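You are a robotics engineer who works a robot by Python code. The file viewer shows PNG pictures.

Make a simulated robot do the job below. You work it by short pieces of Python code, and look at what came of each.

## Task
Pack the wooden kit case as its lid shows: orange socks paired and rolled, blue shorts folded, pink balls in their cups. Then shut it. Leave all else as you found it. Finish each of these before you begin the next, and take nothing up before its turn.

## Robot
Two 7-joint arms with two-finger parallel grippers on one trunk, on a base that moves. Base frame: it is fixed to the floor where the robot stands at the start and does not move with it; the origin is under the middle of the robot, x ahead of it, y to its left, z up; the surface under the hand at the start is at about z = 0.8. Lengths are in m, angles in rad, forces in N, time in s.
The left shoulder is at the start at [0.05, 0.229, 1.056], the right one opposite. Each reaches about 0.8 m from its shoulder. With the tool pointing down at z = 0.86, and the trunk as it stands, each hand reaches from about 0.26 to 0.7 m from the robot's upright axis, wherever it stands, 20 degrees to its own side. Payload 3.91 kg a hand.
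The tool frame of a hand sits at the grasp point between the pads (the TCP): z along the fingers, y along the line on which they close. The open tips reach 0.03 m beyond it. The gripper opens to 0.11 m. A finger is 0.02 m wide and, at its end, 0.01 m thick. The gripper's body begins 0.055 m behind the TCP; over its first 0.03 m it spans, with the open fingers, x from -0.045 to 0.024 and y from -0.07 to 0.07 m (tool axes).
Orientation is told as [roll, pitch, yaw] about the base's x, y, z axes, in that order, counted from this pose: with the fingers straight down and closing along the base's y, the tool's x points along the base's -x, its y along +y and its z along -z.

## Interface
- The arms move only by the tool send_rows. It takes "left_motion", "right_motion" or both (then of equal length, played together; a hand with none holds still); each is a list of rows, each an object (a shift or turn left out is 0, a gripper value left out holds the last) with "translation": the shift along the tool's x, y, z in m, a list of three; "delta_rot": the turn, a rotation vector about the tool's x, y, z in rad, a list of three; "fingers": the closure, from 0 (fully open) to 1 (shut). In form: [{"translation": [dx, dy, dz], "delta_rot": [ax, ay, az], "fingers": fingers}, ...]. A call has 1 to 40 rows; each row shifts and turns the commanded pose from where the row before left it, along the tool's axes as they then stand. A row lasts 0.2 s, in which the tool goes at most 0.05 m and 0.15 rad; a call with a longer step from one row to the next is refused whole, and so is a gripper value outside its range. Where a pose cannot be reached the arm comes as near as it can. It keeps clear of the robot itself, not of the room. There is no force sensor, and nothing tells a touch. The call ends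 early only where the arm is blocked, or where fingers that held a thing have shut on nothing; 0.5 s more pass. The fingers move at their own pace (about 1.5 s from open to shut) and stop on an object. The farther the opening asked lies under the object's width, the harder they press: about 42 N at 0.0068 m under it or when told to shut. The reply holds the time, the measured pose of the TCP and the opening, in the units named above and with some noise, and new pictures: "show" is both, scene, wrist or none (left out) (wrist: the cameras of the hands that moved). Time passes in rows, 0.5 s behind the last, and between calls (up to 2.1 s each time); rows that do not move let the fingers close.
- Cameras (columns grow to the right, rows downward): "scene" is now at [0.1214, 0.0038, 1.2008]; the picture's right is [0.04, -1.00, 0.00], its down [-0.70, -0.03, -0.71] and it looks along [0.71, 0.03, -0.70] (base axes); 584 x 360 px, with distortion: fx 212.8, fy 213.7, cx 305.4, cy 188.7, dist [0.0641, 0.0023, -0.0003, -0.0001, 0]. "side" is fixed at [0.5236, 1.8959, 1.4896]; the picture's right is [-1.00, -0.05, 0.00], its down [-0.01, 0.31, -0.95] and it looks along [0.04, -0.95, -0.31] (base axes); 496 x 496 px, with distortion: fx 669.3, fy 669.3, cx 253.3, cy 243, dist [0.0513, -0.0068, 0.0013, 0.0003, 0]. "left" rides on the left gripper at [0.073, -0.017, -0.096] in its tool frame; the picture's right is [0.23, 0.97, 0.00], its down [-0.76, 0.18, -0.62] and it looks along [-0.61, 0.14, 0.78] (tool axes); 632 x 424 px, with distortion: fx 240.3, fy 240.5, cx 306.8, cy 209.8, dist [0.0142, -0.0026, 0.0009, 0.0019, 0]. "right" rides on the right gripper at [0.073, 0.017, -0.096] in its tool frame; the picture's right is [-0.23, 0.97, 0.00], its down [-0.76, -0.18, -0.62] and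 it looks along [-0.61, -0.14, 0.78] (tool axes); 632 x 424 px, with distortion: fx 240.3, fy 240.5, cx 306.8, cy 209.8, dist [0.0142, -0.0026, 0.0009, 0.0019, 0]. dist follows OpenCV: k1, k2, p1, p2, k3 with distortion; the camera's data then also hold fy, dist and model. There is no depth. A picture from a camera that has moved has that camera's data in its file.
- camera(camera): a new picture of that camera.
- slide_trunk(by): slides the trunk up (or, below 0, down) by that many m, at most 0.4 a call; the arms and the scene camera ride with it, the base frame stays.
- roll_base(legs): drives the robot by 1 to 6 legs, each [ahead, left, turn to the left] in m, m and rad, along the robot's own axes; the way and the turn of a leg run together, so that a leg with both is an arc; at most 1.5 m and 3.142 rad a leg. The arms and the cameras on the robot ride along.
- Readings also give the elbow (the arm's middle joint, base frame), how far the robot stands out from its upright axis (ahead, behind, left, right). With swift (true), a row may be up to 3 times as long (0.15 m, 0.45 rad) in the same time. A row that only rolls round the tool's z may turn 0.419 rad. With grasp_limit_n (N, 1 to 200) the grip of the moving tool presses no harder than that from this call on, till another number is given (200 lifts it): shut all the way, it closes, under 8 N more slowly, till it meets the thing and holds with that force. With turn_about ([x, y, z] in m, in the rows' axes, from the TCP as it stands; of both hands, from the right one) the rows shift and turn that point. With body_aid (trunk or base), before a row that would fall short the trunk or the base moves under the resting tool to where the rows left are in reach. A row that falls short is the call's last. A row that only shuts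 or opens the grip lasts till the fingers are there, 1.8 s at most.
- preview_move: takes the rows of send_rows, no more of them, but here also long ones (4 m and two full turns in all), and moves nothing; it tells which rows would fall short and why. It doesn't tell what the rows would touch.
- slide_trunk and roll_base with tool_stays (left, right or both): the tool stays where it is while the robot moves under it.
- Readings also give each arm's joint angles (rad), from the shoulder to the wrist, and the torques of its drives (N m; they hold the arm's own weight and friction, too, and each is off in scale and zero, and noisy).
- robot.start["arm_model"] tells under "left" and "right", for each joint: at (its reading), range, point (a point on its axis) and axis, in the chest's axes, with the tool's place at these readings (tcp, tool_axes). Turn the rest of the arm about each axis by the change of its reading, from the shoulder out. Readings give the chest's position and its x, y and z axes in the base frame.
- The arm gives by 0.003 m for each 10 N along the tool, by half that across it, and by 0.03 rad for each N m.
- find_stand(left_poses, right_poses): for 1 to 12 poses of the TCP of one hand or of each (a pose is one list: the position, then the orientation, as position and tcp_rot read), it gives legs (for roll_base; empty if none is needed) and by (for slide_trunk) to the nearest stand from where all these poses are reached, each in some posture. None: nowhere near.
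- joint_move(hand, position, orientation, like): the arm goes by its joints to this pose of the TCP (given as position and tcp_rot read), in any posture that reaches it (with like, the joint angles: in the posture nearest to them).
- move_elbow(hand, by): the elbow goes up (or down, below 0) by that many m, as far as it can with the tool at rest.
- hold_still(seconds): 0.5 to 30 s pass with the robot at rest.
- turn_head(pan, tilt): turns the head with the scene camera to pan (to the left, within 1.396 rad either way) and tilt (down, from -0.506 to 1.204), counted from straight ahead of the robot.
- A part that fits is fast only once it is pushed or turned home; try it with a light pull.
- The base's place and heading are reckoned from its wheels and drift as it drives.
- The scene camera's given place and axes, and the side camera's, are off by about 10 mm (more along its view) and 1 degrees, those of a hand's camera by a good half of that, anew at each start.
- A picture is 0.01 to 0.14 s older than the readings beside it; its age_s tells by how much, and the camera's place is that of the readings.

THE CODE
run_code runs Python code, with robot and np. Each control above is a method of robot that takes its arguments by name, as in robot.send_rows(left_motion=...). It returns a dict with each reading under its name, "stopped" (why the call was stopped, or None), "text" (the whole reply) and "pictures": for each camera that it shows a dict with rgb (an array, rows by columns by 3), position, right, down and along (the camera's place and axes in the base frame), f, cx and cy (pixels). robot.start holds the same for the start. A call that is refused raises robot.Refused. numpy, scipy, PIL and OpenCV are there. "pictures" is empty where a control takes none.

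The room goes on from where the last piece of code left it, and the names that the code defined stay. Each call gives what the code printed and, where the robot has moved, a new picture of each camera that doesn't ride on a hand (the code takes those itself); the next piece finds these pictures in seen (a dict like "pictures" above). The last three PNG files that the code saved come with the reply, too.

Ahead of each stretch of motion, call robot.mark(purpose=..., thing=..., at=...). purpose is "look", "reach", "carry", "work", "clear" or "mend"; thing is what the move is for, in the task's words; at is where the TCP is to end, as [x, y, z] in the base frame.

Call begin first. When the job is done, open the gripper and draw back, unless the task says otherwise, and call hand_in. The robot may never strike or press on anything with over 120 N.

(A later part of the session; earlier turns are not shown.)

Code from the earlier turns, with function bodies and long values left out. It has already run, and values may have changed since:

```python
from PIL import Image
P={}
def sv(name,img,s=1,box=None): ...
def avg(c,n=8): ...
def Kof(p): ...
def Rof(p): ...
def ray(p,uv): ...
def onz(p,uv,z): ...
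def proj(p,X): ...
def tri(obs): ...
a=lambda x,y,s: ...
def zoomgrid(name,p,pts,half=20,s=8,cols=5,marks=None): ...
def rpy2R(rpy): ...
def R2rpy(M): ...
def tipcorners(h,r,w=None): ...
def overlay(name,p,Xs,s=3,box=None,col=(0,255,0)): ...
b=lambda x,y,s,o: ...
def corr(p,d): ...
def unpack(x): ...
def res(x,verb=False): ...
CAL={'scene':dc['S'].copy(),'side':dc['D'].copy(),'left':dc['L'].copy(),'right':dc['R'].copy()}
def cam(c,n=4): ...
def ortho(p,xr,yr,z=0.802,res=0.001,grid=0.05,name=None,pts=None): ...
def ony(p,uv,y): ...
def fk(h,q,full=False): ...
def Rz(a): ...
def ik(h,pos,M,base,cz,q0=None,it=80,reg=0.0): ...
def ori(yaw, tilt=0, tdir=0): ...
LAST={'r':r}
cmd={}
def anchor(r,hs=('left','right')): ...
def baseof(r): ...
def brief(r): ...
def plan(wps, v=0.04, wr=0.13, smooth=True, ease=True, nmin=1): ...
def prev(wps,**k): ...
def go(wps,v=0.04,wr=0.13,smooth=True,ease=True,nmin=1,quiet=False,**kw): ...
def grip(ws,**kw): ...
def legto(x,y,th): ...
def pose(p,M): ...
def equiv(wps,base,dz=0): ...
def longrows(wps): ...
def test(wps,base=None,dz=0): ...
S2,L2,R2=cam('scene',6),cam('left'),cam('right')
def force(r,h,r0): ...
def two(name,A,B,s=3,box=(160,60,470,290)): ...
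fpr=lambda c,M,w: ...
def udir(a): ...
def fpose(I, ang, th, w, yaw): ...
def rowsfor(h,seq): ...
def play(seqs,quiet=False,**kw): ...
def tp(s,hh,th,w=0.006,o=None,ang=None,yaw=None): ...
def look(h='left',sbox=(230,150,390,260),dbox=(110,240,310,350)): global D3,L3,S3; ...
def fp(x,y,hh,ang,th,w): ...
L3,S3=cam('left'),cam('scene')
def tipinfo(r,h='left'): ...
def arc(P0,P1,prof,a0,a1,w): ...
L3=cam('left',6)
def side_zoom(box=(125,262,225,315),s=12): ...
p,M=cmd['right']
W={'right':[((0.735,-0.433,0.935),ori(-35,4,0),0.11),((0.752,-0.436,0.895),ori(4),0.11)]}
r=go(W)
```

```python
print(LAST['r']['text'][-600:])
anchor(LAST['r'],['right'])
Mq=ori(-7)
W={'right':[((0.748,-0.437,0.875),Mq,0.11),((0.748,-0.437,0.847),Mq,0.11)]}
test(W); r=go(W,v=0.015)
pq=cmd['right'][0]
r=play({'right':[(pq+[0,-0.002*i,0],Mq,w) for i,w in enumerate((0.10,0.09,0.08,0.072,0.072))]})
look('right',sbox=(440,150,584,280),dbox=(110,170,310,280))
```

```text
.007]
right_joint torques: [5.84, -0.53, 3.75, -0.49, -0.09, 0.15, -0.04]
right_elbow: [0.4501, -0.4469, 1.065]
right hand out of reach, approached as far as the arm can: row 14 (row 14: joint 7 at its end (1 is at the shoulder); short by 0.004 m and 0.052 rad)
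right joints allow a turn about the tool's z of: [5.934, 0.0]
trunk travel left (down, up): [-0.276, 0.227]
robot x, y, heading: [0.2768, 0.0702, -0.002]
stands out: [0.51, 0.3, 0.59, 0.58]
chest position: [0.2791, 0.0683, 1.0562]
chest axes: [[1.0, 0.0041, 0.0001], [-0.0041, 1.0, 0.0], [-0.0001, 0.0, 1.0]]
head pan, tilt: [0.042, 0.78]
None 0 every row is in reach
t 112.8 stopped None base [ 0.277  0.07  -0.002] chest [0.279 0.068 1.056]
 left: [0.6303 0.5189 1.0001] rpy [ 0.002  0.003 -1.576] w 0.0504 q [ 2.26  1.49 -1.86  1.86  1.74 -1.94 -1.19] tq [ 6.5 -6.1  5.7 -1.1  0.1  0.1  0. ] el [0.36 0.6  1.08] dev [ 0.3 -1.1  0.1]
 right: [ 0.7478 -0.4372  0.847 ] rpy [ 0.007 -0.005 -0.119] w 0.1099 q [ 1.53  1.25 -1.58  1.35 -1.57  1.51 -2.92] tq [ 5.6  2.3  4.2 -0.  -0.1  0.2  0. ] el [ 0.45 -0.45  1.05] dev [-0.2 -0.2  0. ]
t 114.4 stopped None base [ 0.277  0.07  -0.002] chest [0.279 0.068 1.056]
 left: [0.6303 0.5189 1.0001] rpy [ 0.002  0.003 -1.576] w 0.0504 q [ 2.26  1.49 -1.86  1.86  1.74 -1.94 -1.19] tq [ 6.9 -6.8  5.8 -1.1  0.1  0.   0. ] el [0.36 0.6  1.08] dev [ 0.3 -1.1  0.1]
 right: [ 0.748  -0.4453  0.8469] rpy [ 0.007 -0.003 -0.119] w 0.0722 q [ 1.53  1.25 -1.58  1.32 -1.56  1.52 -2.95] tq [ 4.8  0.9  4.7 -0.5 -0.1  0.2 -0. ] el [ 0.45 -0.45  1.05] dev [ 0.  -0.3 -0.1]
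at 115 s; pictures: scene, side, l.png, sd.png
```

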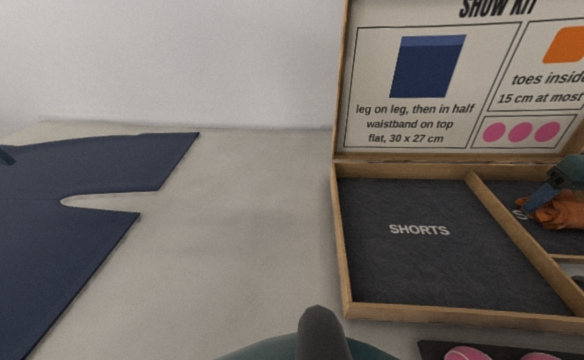

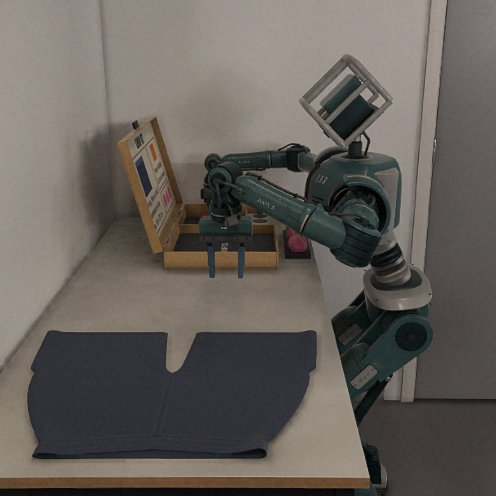

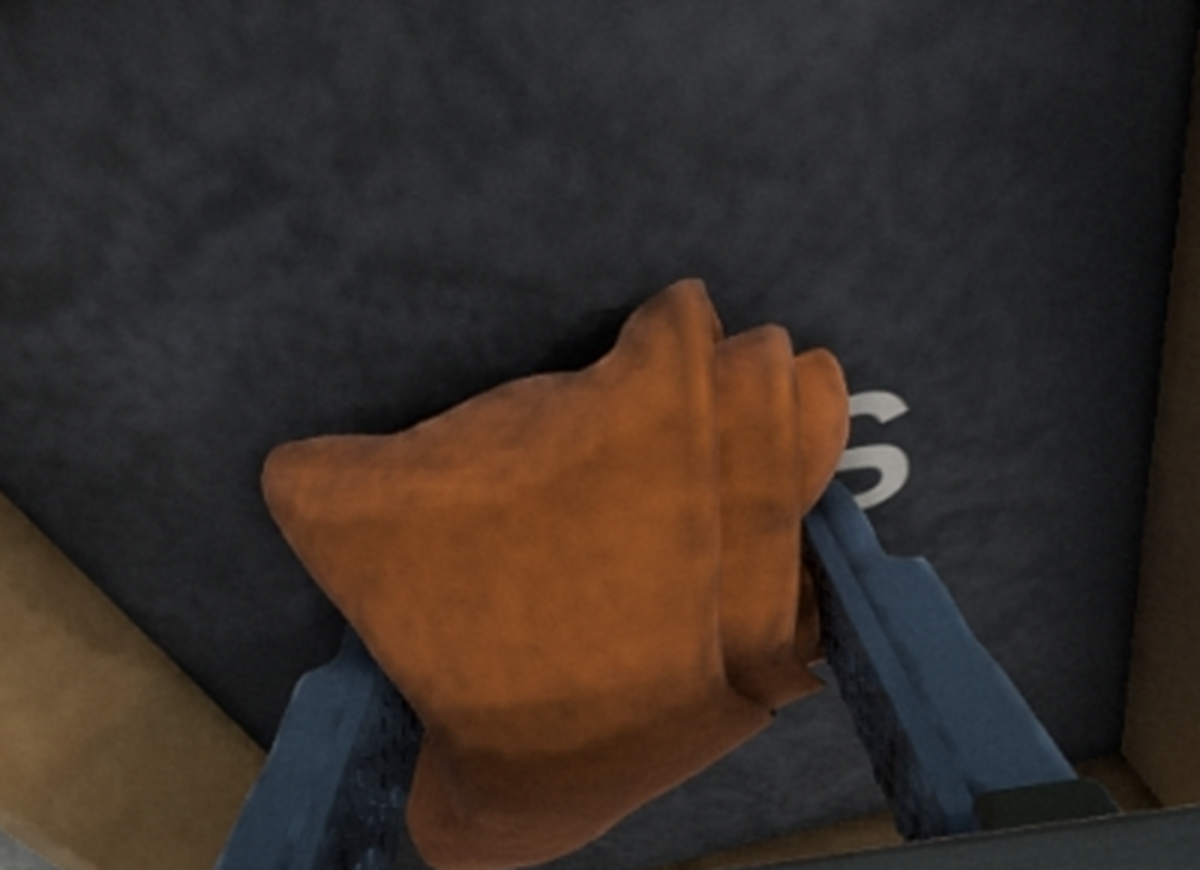

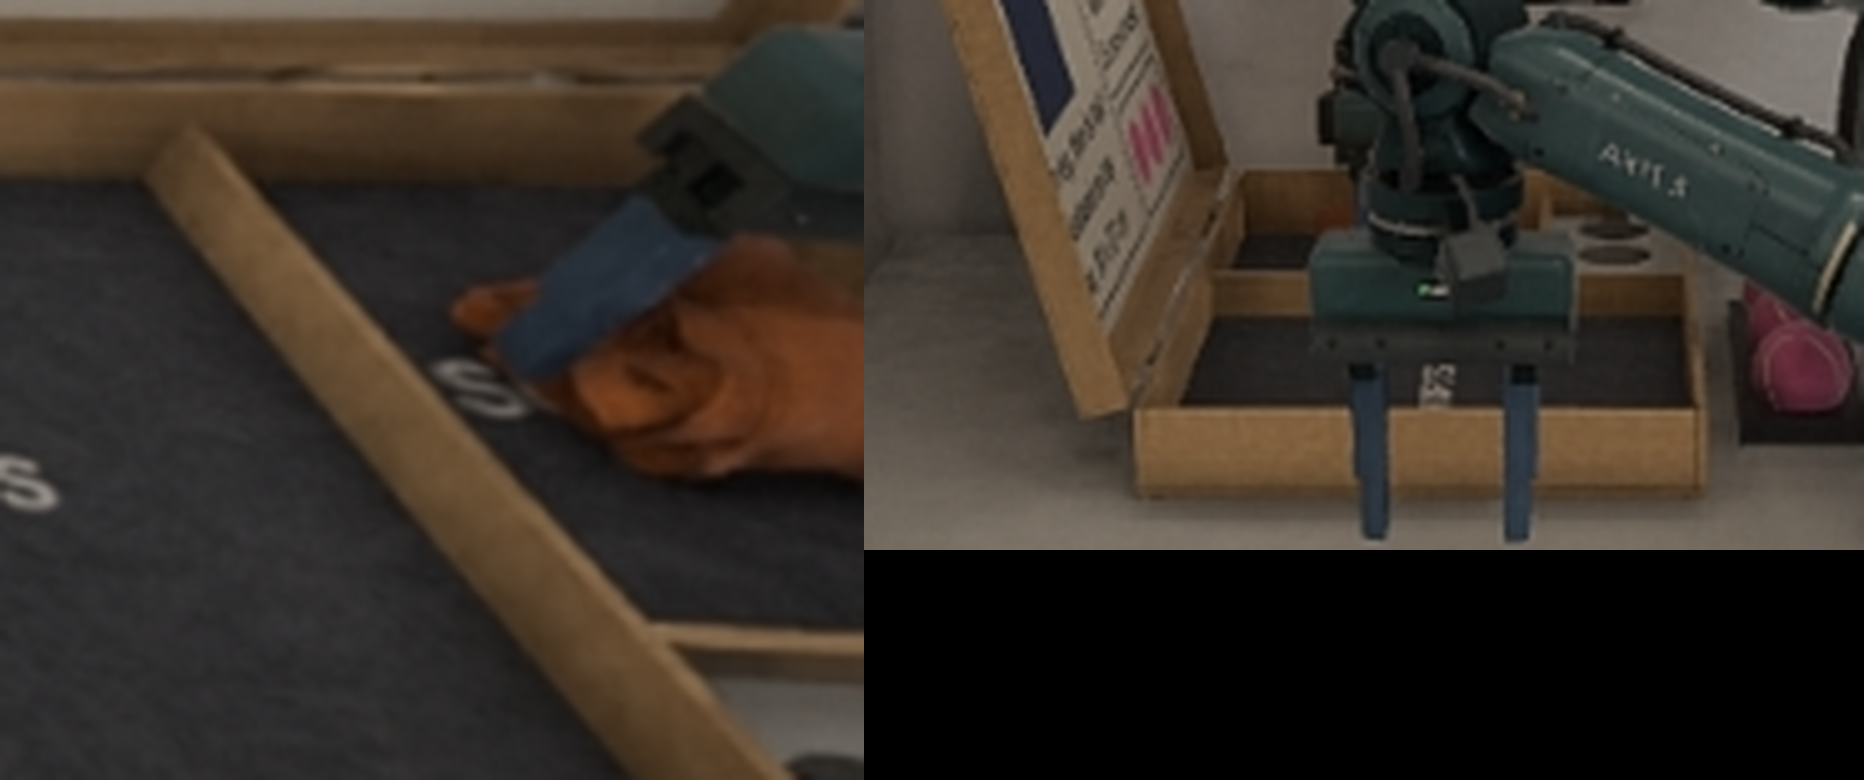

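```python
pq=cmd['right'][0]
r=play({'right':[(pq,Mq,0.063),(pq,Mq,0.063),(pq,Mq,0.11),(pq,Mq,0.11),(pq,Mq,0.11),(pq,Mq,0.11)]},quiet=True)
robot.mark(purpose="clear",thing="orange socks in the case",at=[0.745,-0.43,0.93])
r=go({'right':[(pq+[0,0,0.045],Mq,0.11),((0.745,-0.43,0.93),Mq,0.11)]},v=0.025)
look('right',sbox=(440,150,584,280),dbox=(110,170,310,280))
ortho(L3,(0.62,0.88),(-0.57,-0.32),z=0.832,res=0.0003,grid=0.01,name='o.png')
```

```text
t 118.4 stopped None base [ 0.277  0.07  -0.002] chest [0.279 0.068 1.056]
 left: [0.6303 0.5189 1.0001] rpy [ 0.002  0.003 -1.576] w 0.0504 q [ 2.26  1.49 -1.86  1.86  1.74 -1.94 -1.19] tq [ 6.8 -7.1  5.8 -0.8  0.   0.   0. ] el [0.36 0.6  1.08] dev [ 0.3 -1.1  0.1]
 right: [ 0.7448 -0.4298  0.9298] rpy [ 0.003 -0.003 -0.121] w 0.1099 q [ 1.67  1.25 -1.49  1.37 -1.57  1.74 -2.9 ] tq [ 5.9  0.2  4.1 -0.3 -0.   0.3  0. ] el [ 0.45 -0.45  1.07] dev [-0.2  0.2 -0.2]
at 118 s; pictures: scene, side, l.png, sd.png, o.png
```

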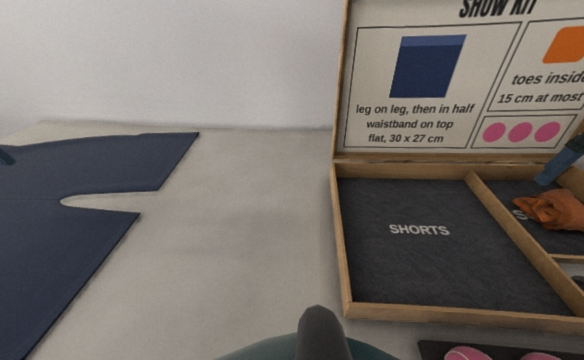

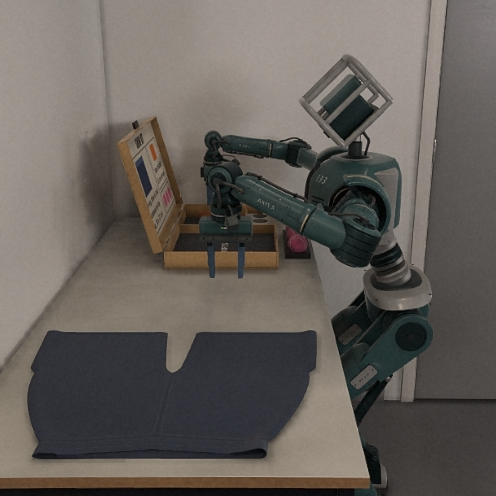

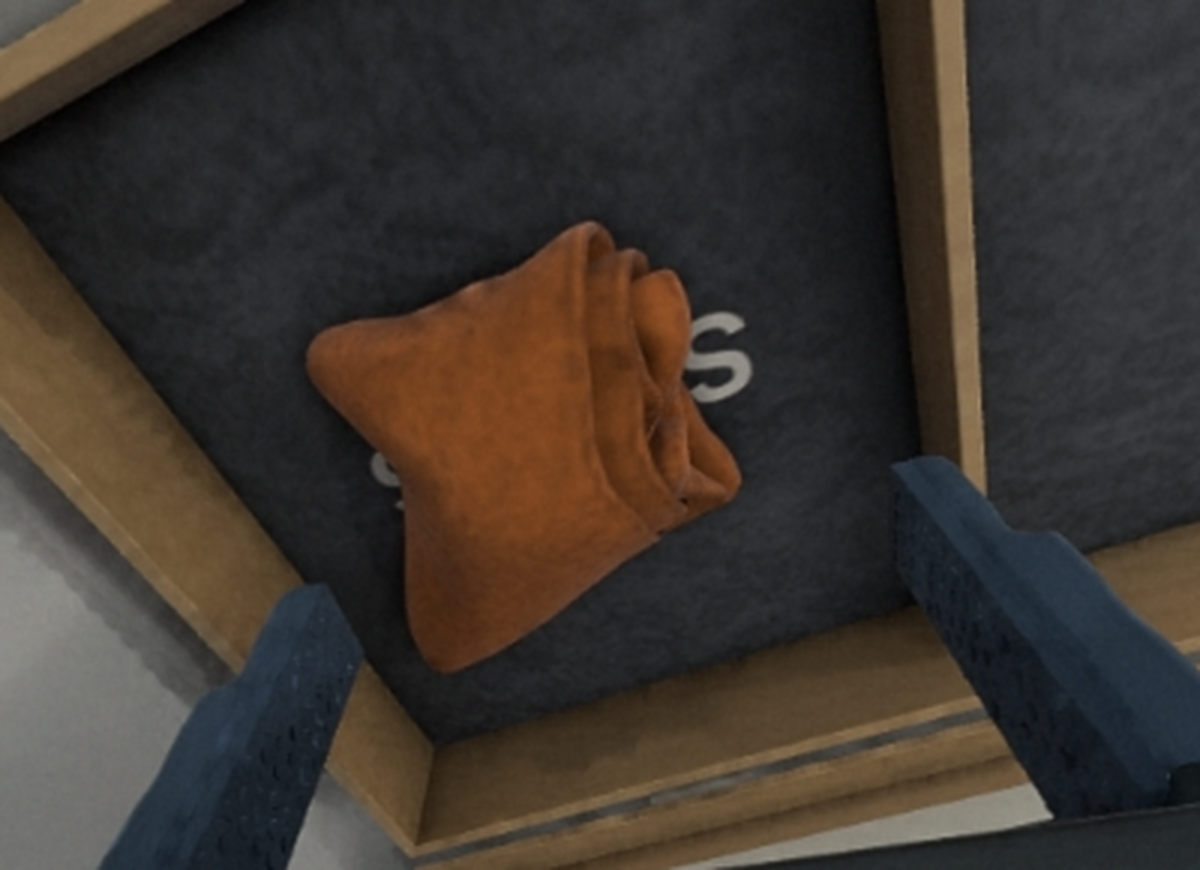

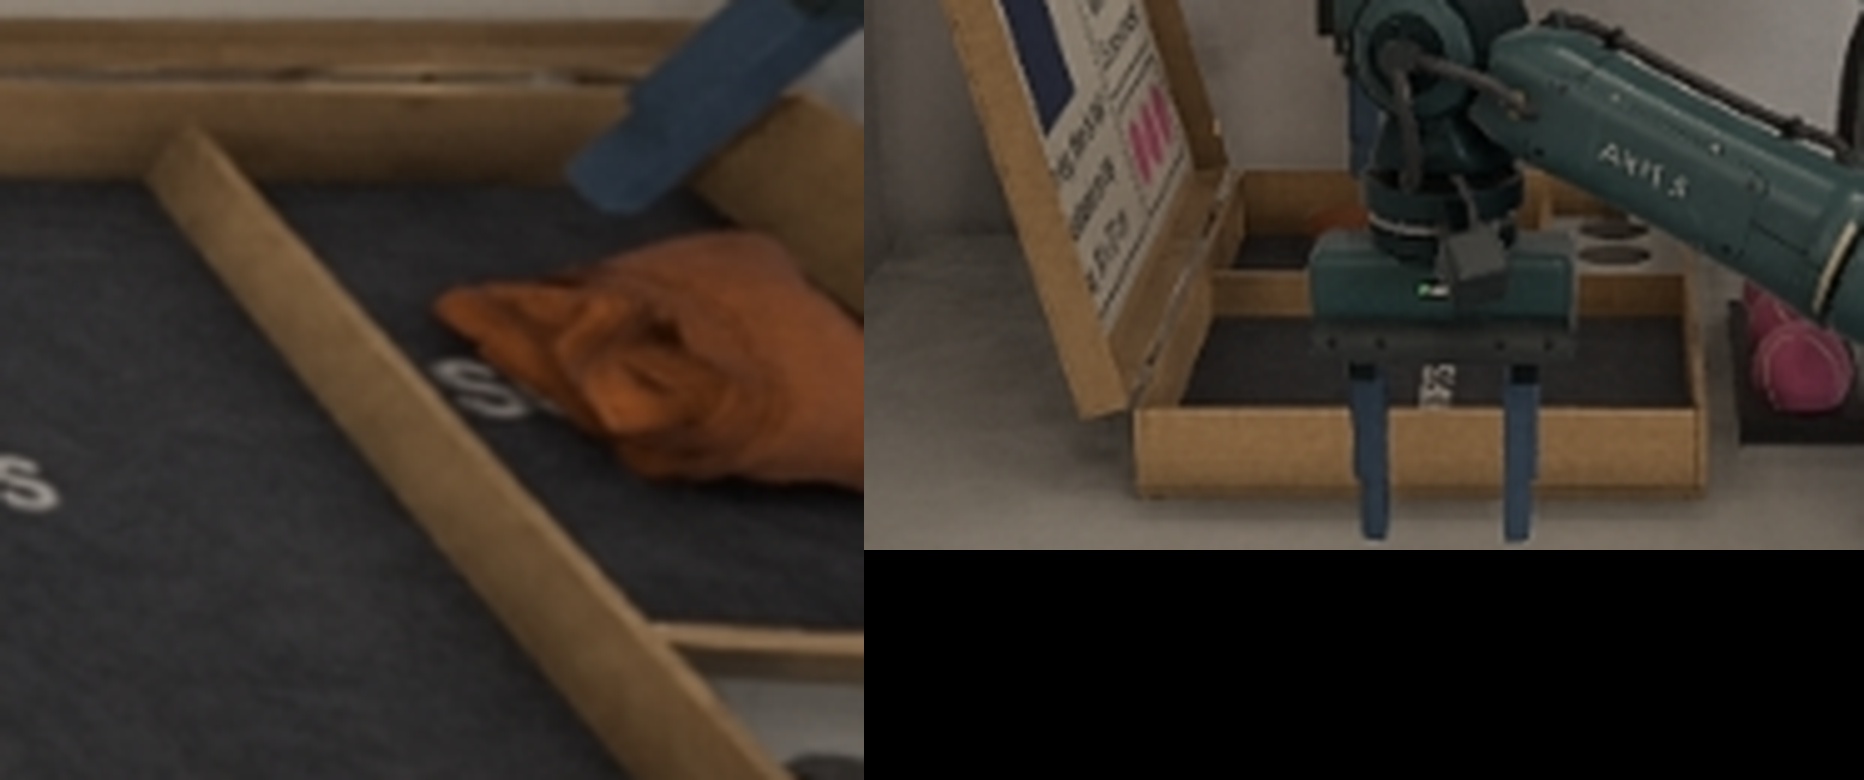

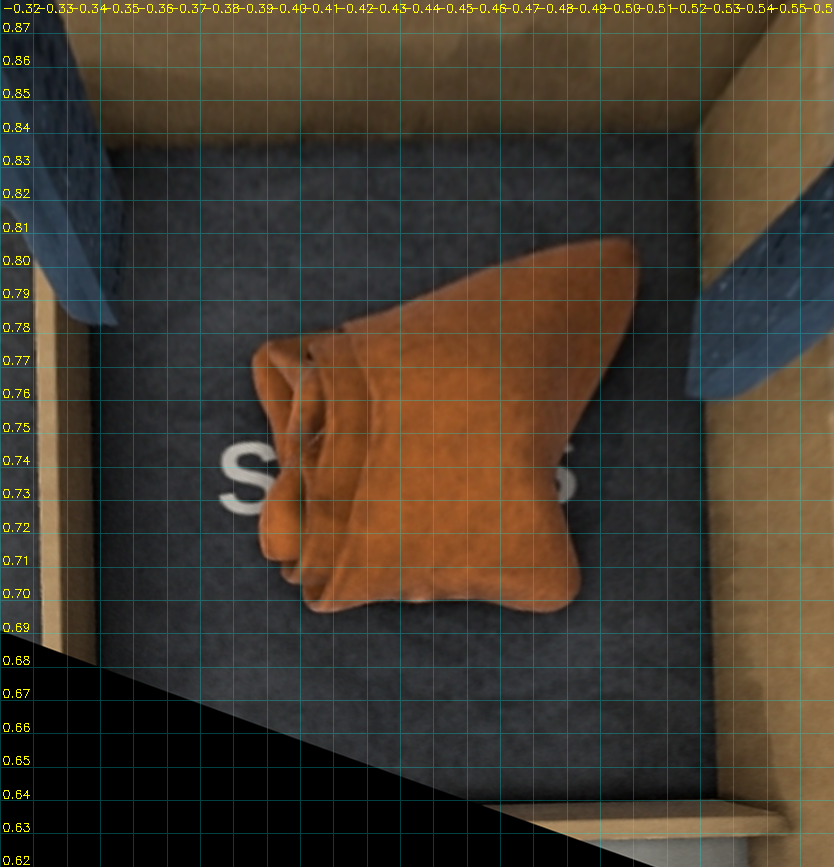

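```python
A_,eA=tri([(S3,b(765,240,6,(440,150))),(L3,b(440,666,3,(110,0)))])
B_,eB=tri([(S3,b(720,470,6,(440,150))),(L3,b(592,225,3,(110,0)))])
C_,eC=tri([(S3,b(432,302,6,(440,150))),(L3,b(738,485,3,(110,0)))])
E_,eE=tri([(S3,b(615,428,6,(440,150))),(L3,b(675,272,3,(110,0)))])
print(A_,eA,B_,eB,C_,eC,E_,eE); print(np.linalg.norm(A_-B_),np.linalg.norm(A_-E_))
Scase=cam('scene',10); sv('s.png',Scase['rgb'],6,(320,0,584,330//1))
Dn=cam('side',8)
ortho(Scase,(0.45,0.95),(-0.4,0.08),z=0.8565,res=0.0005,grid=0.02,name='o.png')
```

```text
[ 0.8042 -0.5078  0.8322] [array([-0.1, -0.1]), array([-0.2, -0.3])] [ 0.6966 -0.4147  0.8297] [array([-0.9, -0.6]), array([-1.5, -1.7])] [ 0.783  -0.3961  0.8137] [array([-0.2, -0.3]), array([-0.4, -0.6])] [ 0.7135 -0.399   0.8275] [array([-0.6, -0.5]), array([-1.1, -1.4])]
0.14229057688202684 0.14166742584930236
at 118 s; pictures: s.png, o.png
```

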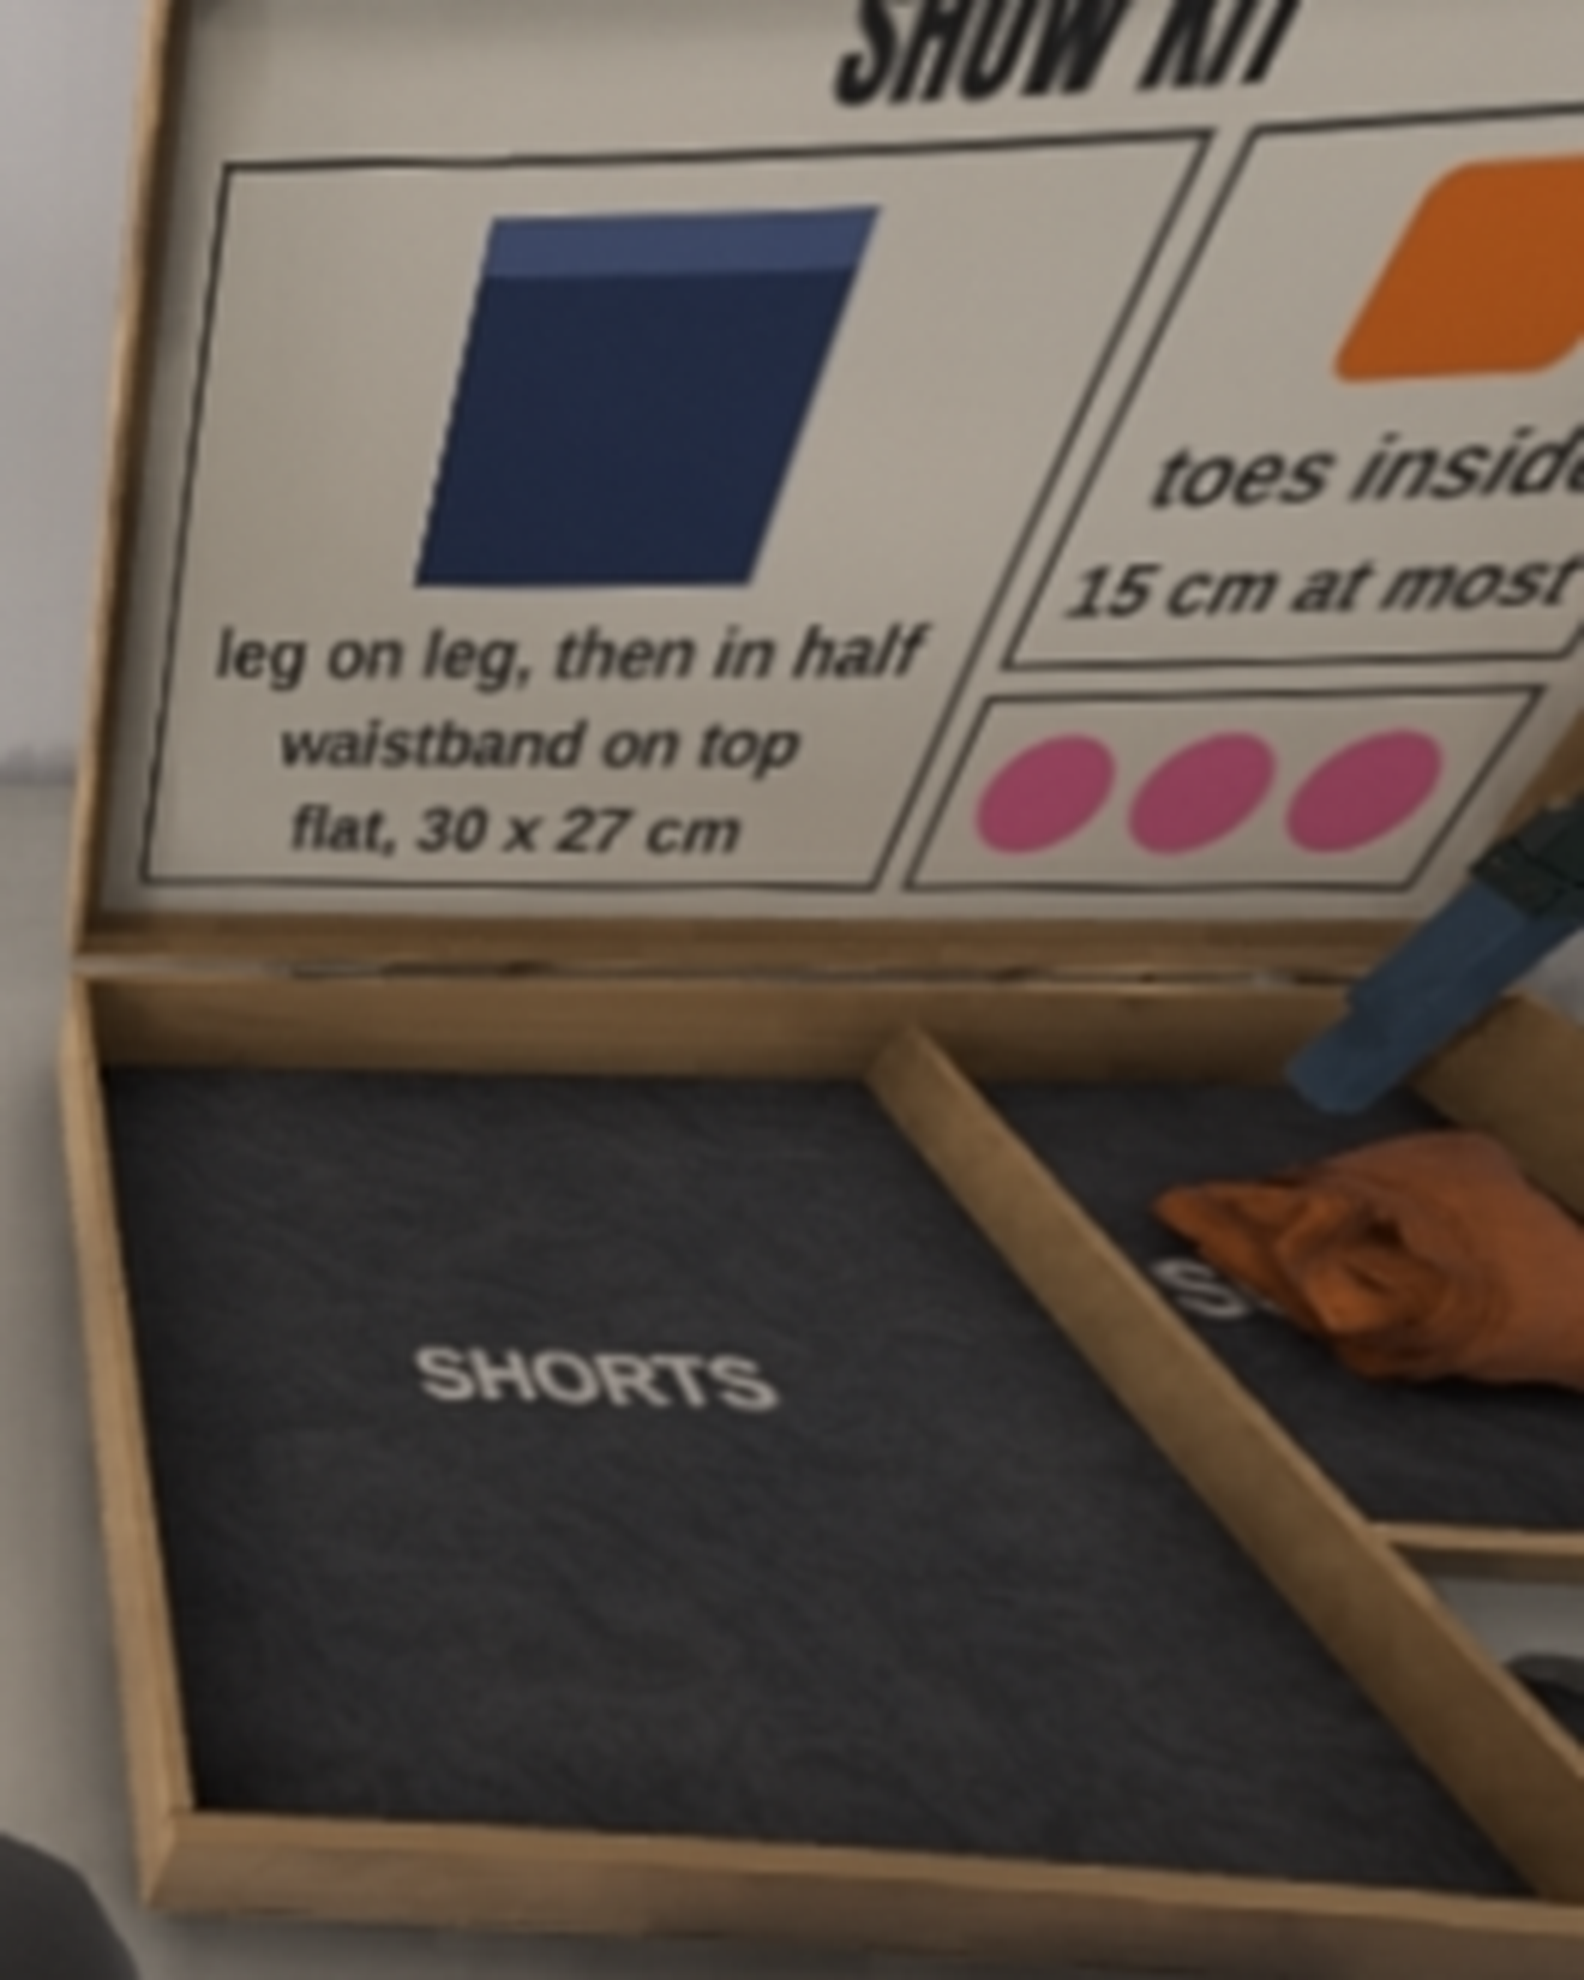

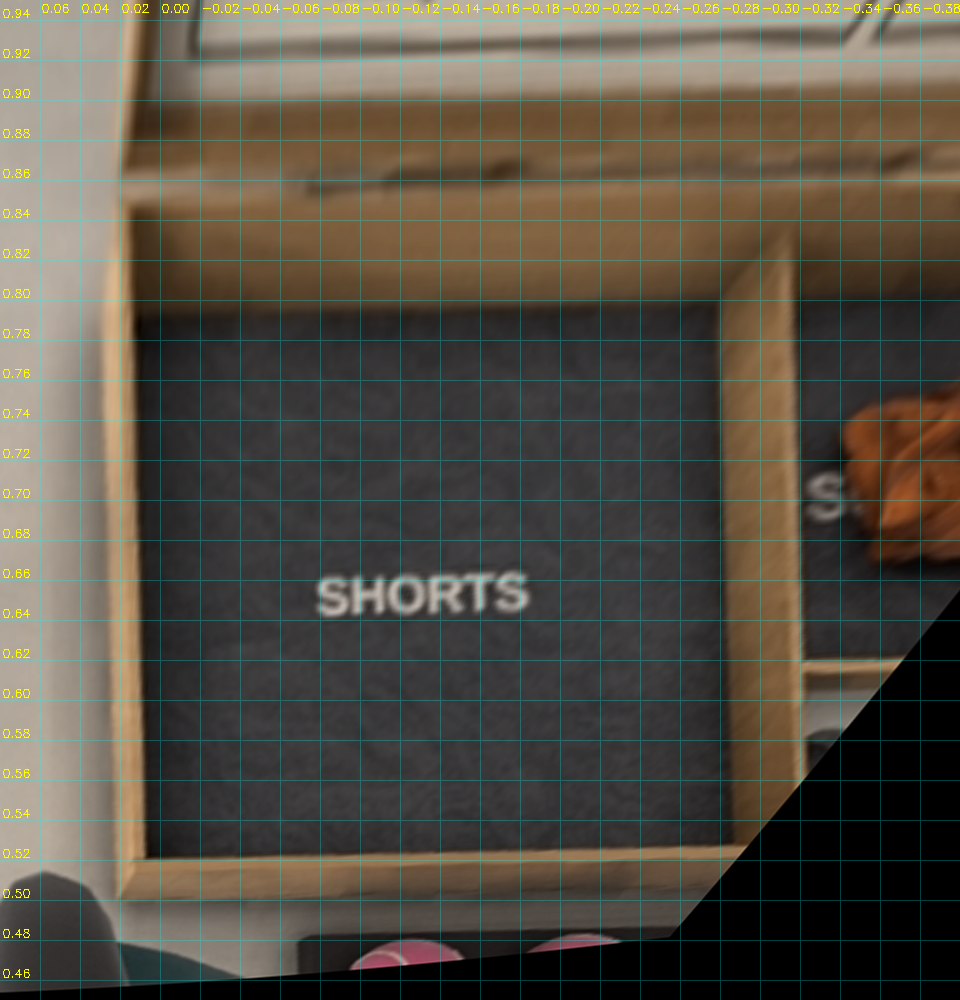

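```python
D0=corr(P['side'],CAL['side'])
TL,e1=tri([(Scase,b(494,218,6,(320,0))),(D0,b(211,374,6,(100,100)))]); BL,e2=tri([(Scase,b(416,585,6,(320,0))),(D0,b(280,585,6,(100,100)))])
TR,e3=tri([(Scase,b(880,207,6,(320,0))),(D0,b(249,336,6,(100,100)))]); BR,e4=tri([(Scase,b(750,583,6,(320,0))),(D0,b(313,525,6,(100,100)))])
print(TL,BL,TR,BR,e1,e2,e3,e4); print('w',np.linalg.norm(TL-TR),np.linalg.norm(BL-BR),'h',np.linalg.norm(TL-BL),np.linalg.norm(TR-BR))
ortho(Dn,(0.36,1.14),(0.38,1.02),z=0.803,res=0.0007,grid=0.02,name='o.png')
Wsh={'left':[((0.86,0.88,0.9),ori(-90)),((0.92,0.912,0.83),ori(-90)),((0.85,0.912,0.93),ori(-90,15,0))],
     'right':[((0.97,0.47,0.9),ori(0,22,0)),((1.03,0.47,0.83),ori(0,22,0)),((0.92,0.47,0.98),ori(0,30,0))]}
for base in [(0.32,0.58,0.09),(0.30,0.57,0.09),(0.30,0.57,0.15),(0.31,0.55,0.1)]:
    test(Wsh,base,0)
    for h in Wsh:
        q,e,el=ik(h,Wsh[h][1][0],Wsh[h][1][1],base,1.056); print('  ',h,round(e,3),q.round(2))
fs=robot.find_stand(left_poses=[pose(*w) for w in Wsh['left']],right_poses=[pose(*w) for w in Wsh['right']]); print(fs['text'])
```

```text
[ 0.953  -0.0995  1.0998] [ 0.924  -0.1004  0.9916] [ 0.9585 -0.2245  1.0979] [ 0.9292 -0.2259  0.9925] [array([ 0.2, -0.6]), array([0.1, 0.3])] [array([-0. ,  0.1]), array([ 0. , -0.1])] [array([-0.3,  0.5]), array([ 0. , -0.3])] [array([ 0.3, -0.6]), array([0.2, 0.3])]
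w 0.12520136600778942 0.12554584038710945 h 0.11201391474674488 0.10940010228070565
(0.32, 0.58, 0.09) 0 every row is in reach
   left 0.0 [ 1.43  0.45 -1.35  0.77  1.36 -1.59 -1.36]
   right 0.0 [ 1.41  0.26 -1.36  0.76 -2.02  1.25 -2.54]
(0.3, 0.57, 0.09) 0 every row is in reach
   left 0.0 [ 1.46  0.33 -1.35  0.48  1.36 -1.56 -1.51]
   right 0.0 [ 1.44  0.1  -1.34  0.46 -1.99  1.2  -2.68]
(0.3, 0.57, 0.15) 0 left hand would fall short: row 2 (row 2: the arm is stretched; short by 0.006 m and 0.0 rad; another posture of the arm reaches the last pose; with body_aid the robot looks for a place from which the rows are in reach)
   left 0.003 [ 1.5   0.07 -1.36  0.09  1.36 -1.51 -1.7 ]
   right 0.0 [ 1.41  0.27 -1.34  0.67 -2.01  1.24 -2.57]
(0.31, 0.55, 0.1) 0 every row is in reach
   left 0.0 [ 1.45  0.38 -1.35  0.54  1.36 -1.57 -1.52]
   right 0.0 [ 1.43  0.14 -1.36  0.59 -2.01  1.23 -2.57]
legs: None
by: None
at 118 s; pictures: scene, side, o.png
```

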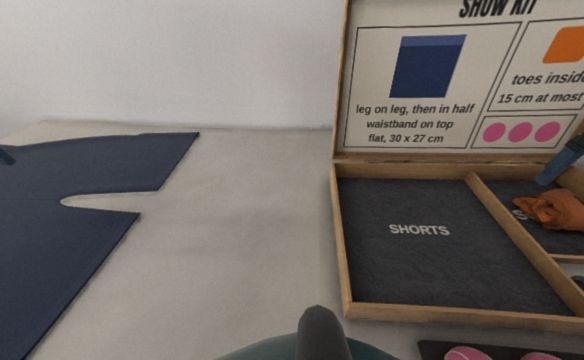

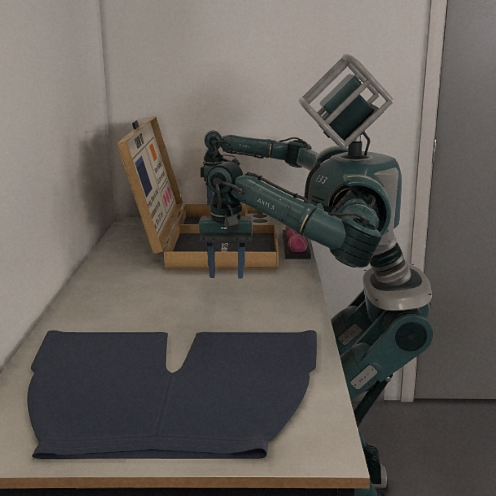

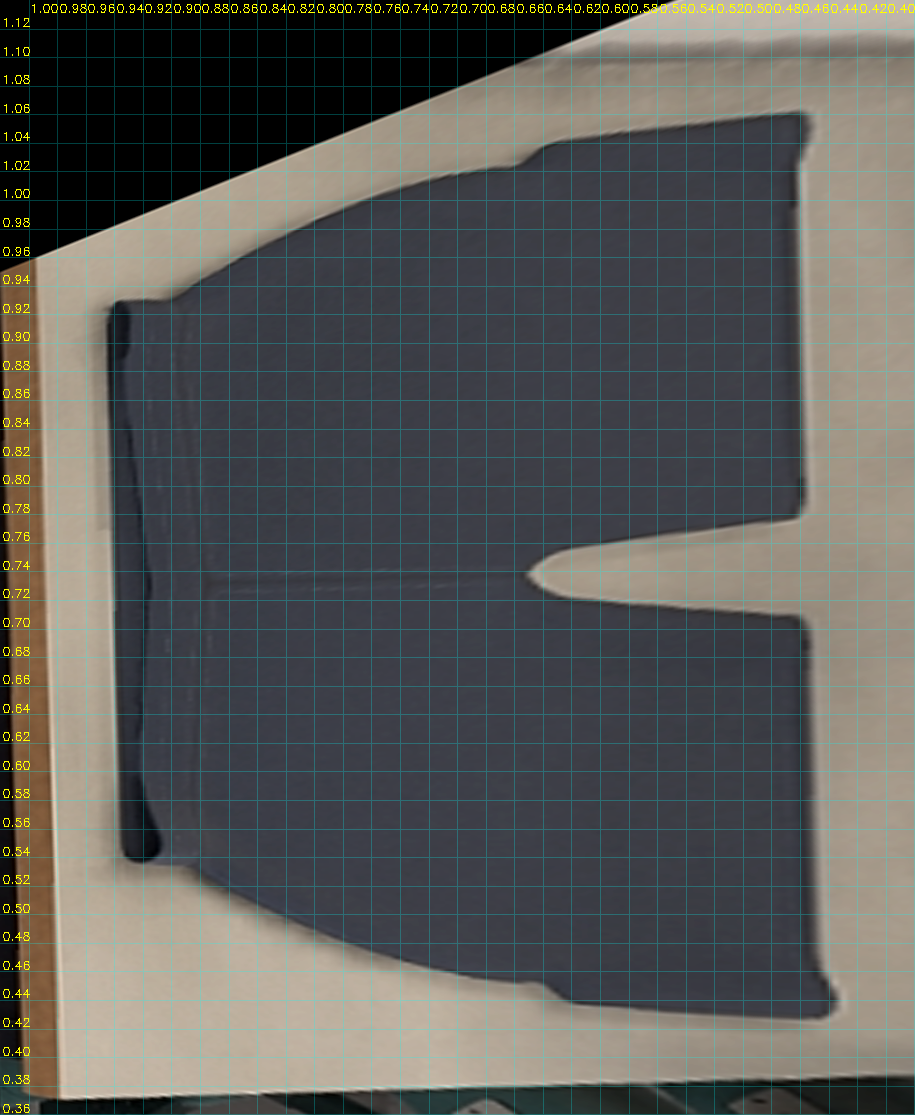

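```python
sv('d.png',np.clip(Dn['rgb'].astype(float)*1.9,0,255),5,(290,230,450,496))
for nm,uv,y in [('ring',(364,283),0.07),('ringL',(366,290),0.12),('hip',(368,310),0.1),('thighL1',(378,318),0.2),('thighL2',(355,352),0.2),('thighR',(362,322),-0.05),('thighR2',(341,350),-0.05),('chestlow',(312,235),0.07)]:
    print(nm,ony(Dn,uv,y))
sv('s.png',np.clip(S2['rgb'].astype(float)*1.5,0,255),5,(0,200,300,360))
print(onz(S2,(163,323),0.0))
```

```text
ring [0.2671 0.07   0.7824]
ringL [0.2675 0.12   0.7807]
hip [0.2559 0.1    0.7109]
thighL1 [0.2426 0.2    0.731 ]
thighL2 [0.3005 0.2    0.6271]
thighR [ 0.2503 -0.05    0.6046]
thighR2 [ 0.3124 -0.05    0.5061]
chestlow [0.4209 0.07   0.9265]
[0.4061 0.9273 0.    ]
at 118 s; pictures: d.png, s.png
```

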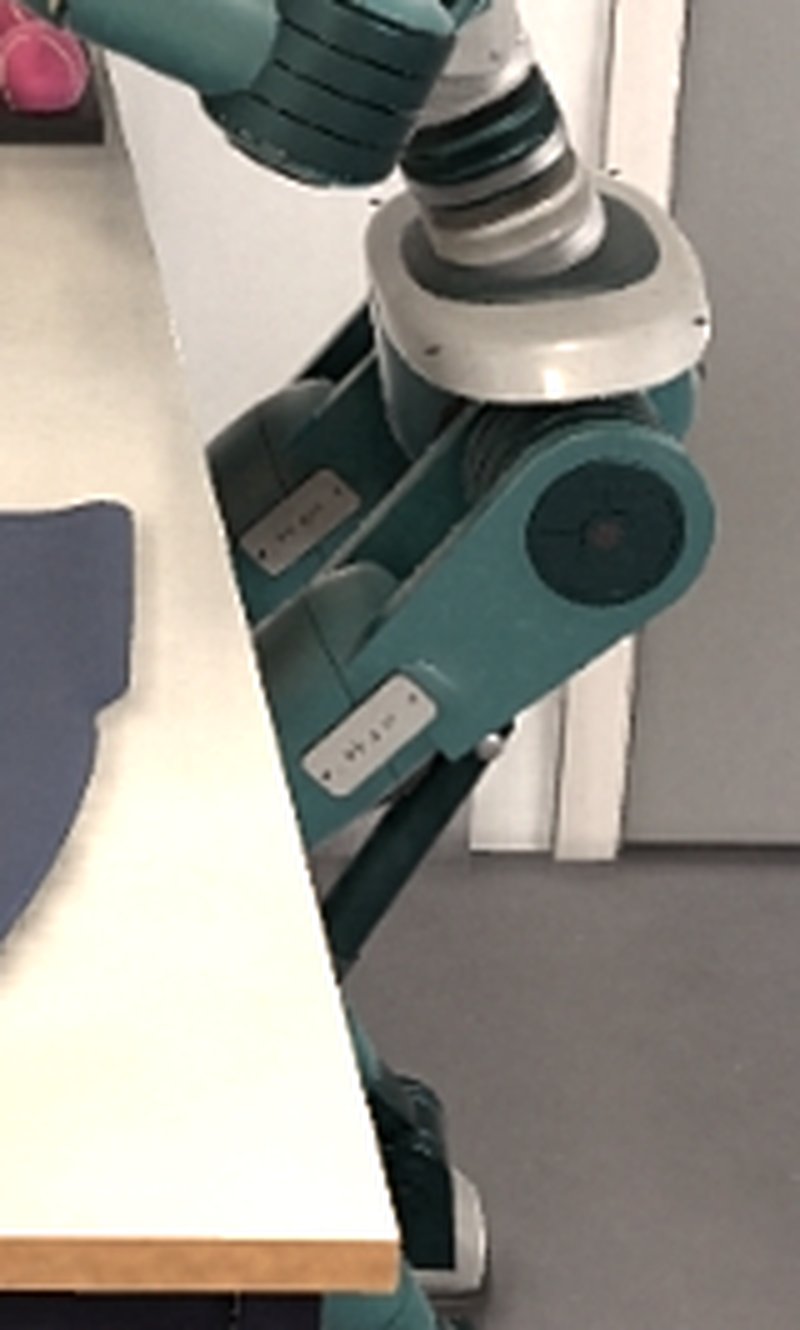

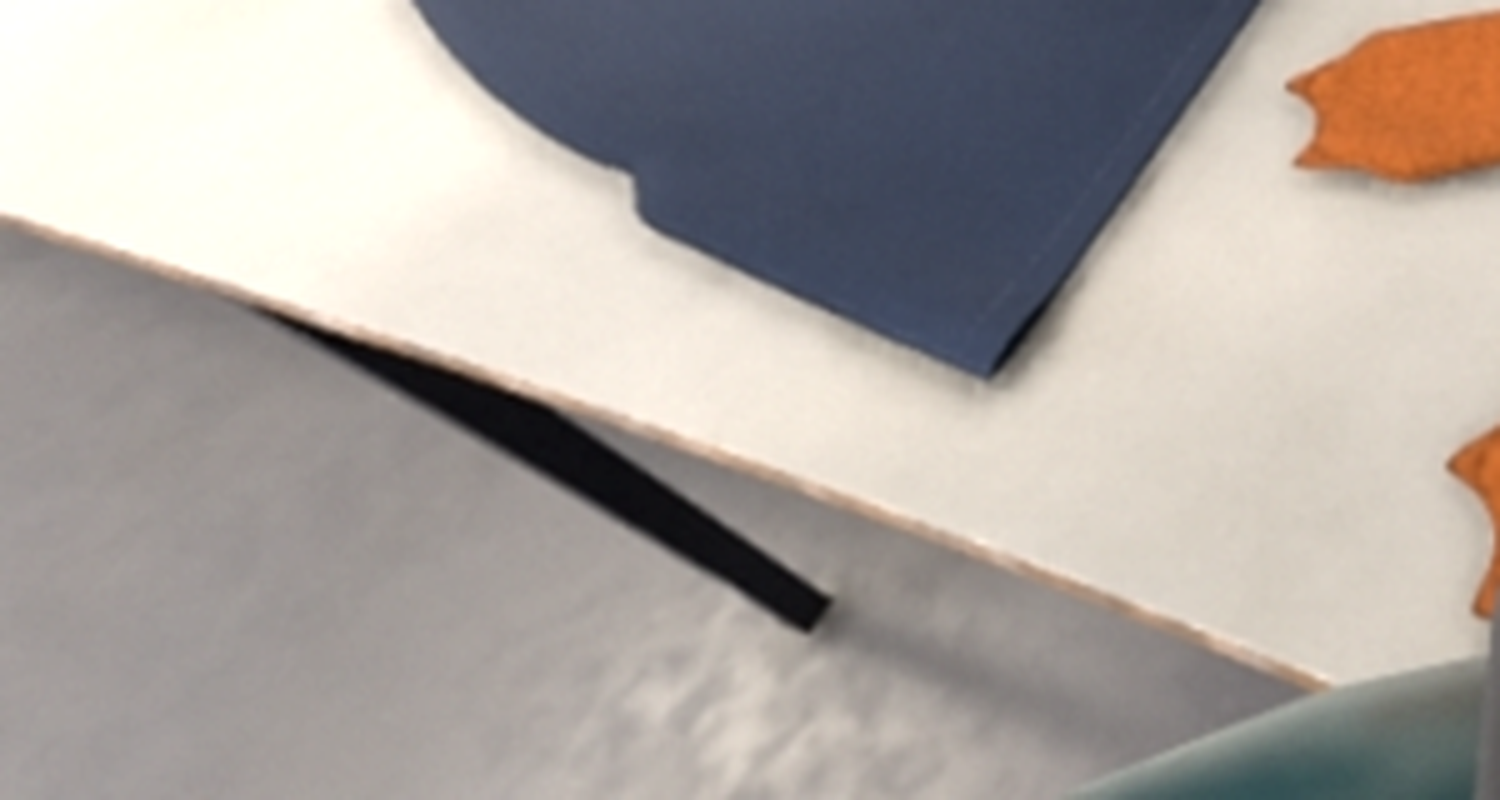

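```python
print('desk',onz(S2,[(85,55),(0,78)],0.75))
def go(wps,v=0.04,wr=0.13,smooth=True,ease=True,nmin=1,quiet=False,**kw):
    rows=plan(wps,v,wr,smooth,ease,nmin); N=len(next(iter(rows.values())))
    bad=False
    for i in range(0,N,40):
        r=robot.send_rows(**{k:x[i:i+40] for k,x in rows.items()},**kw)
        bad=bool(r['stopped']) or 'out of reach' in r['text']
        if bad: break
    LAST['r']=r
    if bad: print('!!!',r['stopped'],[l for l in r['text'].split('\n') if 'reach' in l or 'stop' in l]); anchor(r,list(wps))
    else:
        for h in wps: cmd[h]=(np.array(wps[h][-1][0],float),wps[h][-1][1])
    if not quiet: brief(r)
    return r
robot.mark(purpose="reach",thing="blue shorts",at=[0.83,0.125,0.93])
r=robot.roll_base(legs=[[0.0,0.50,0.0],[0.04,0.01,0.095]]); LAST['r']=r; anchor(r); brief(r); print([l for l in r['text'].split('\n')][-6:])
S4=cam('scene',8); L4=cam('left')
ims=[ortho(p,(0.36,1.14),(0.38,1.02),z=0.803,res=0.0007,grid=0.02) for p in (S4,L4)]
Image.fromarray(np.hstack(ims)).save('o.png')
```

```text
desk [[1.4009 2.0357 0.75  ]
 [0.958  1.9333 0.75  ]]
t 126.1 stopped stopped in leg 1: the robot was blocked (the scanner: something stands in the base's way); the commanded pose is now the measured one base [0.276 0.403 0.003] chest [0.278 0.401 1.056]
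 left: [0.6306 0.8515 1.0001] rpy [ 0.002  0.004 -1.578] w 0.0504 q [ 2.26  1.49 -1.86  1.86  1.74 -1.94 -1.19] tq [ 6.4 -6.8  5.8 -0.9  0.1  0.   0.1] el [0.36 0.94 1.08] dev [0. 0. 0.]
 right: [ 0.7427 -0.0981  0.9296] rpy [ 0.003 -0.003 -0.122] w 0.1099 q [ 1.67  1.25 -1.49  1.37 -1.57  1.74 -2.9 ] tq [ 5.4 -0.6  4.2 -0.2 -0.1  0.2 -0. ] el [ 0.45 -0.12  1.07] dev [0. 0. 0.]
['robot x, y, heading: [0.2755, 0.4028, 0.003]', 'stands out: [0.51, 0.3, 0.59, 0.57]', 'chest position: [0.2785, 0.4014, 1.056]', 'chest axes: [[1.0, 0.0018, 0.0], [-0.0018, 1.0, 0.0], [0.0, 0.0, 1.0]]', 'head pan, tilt: [0.042, 0.78]', "stopped in leg 1: the robot was blocked (the scanner: something stands in the base's way); the commanded pose is now the measured one"]
at 126 s; pictures: scene, side, o.png
```

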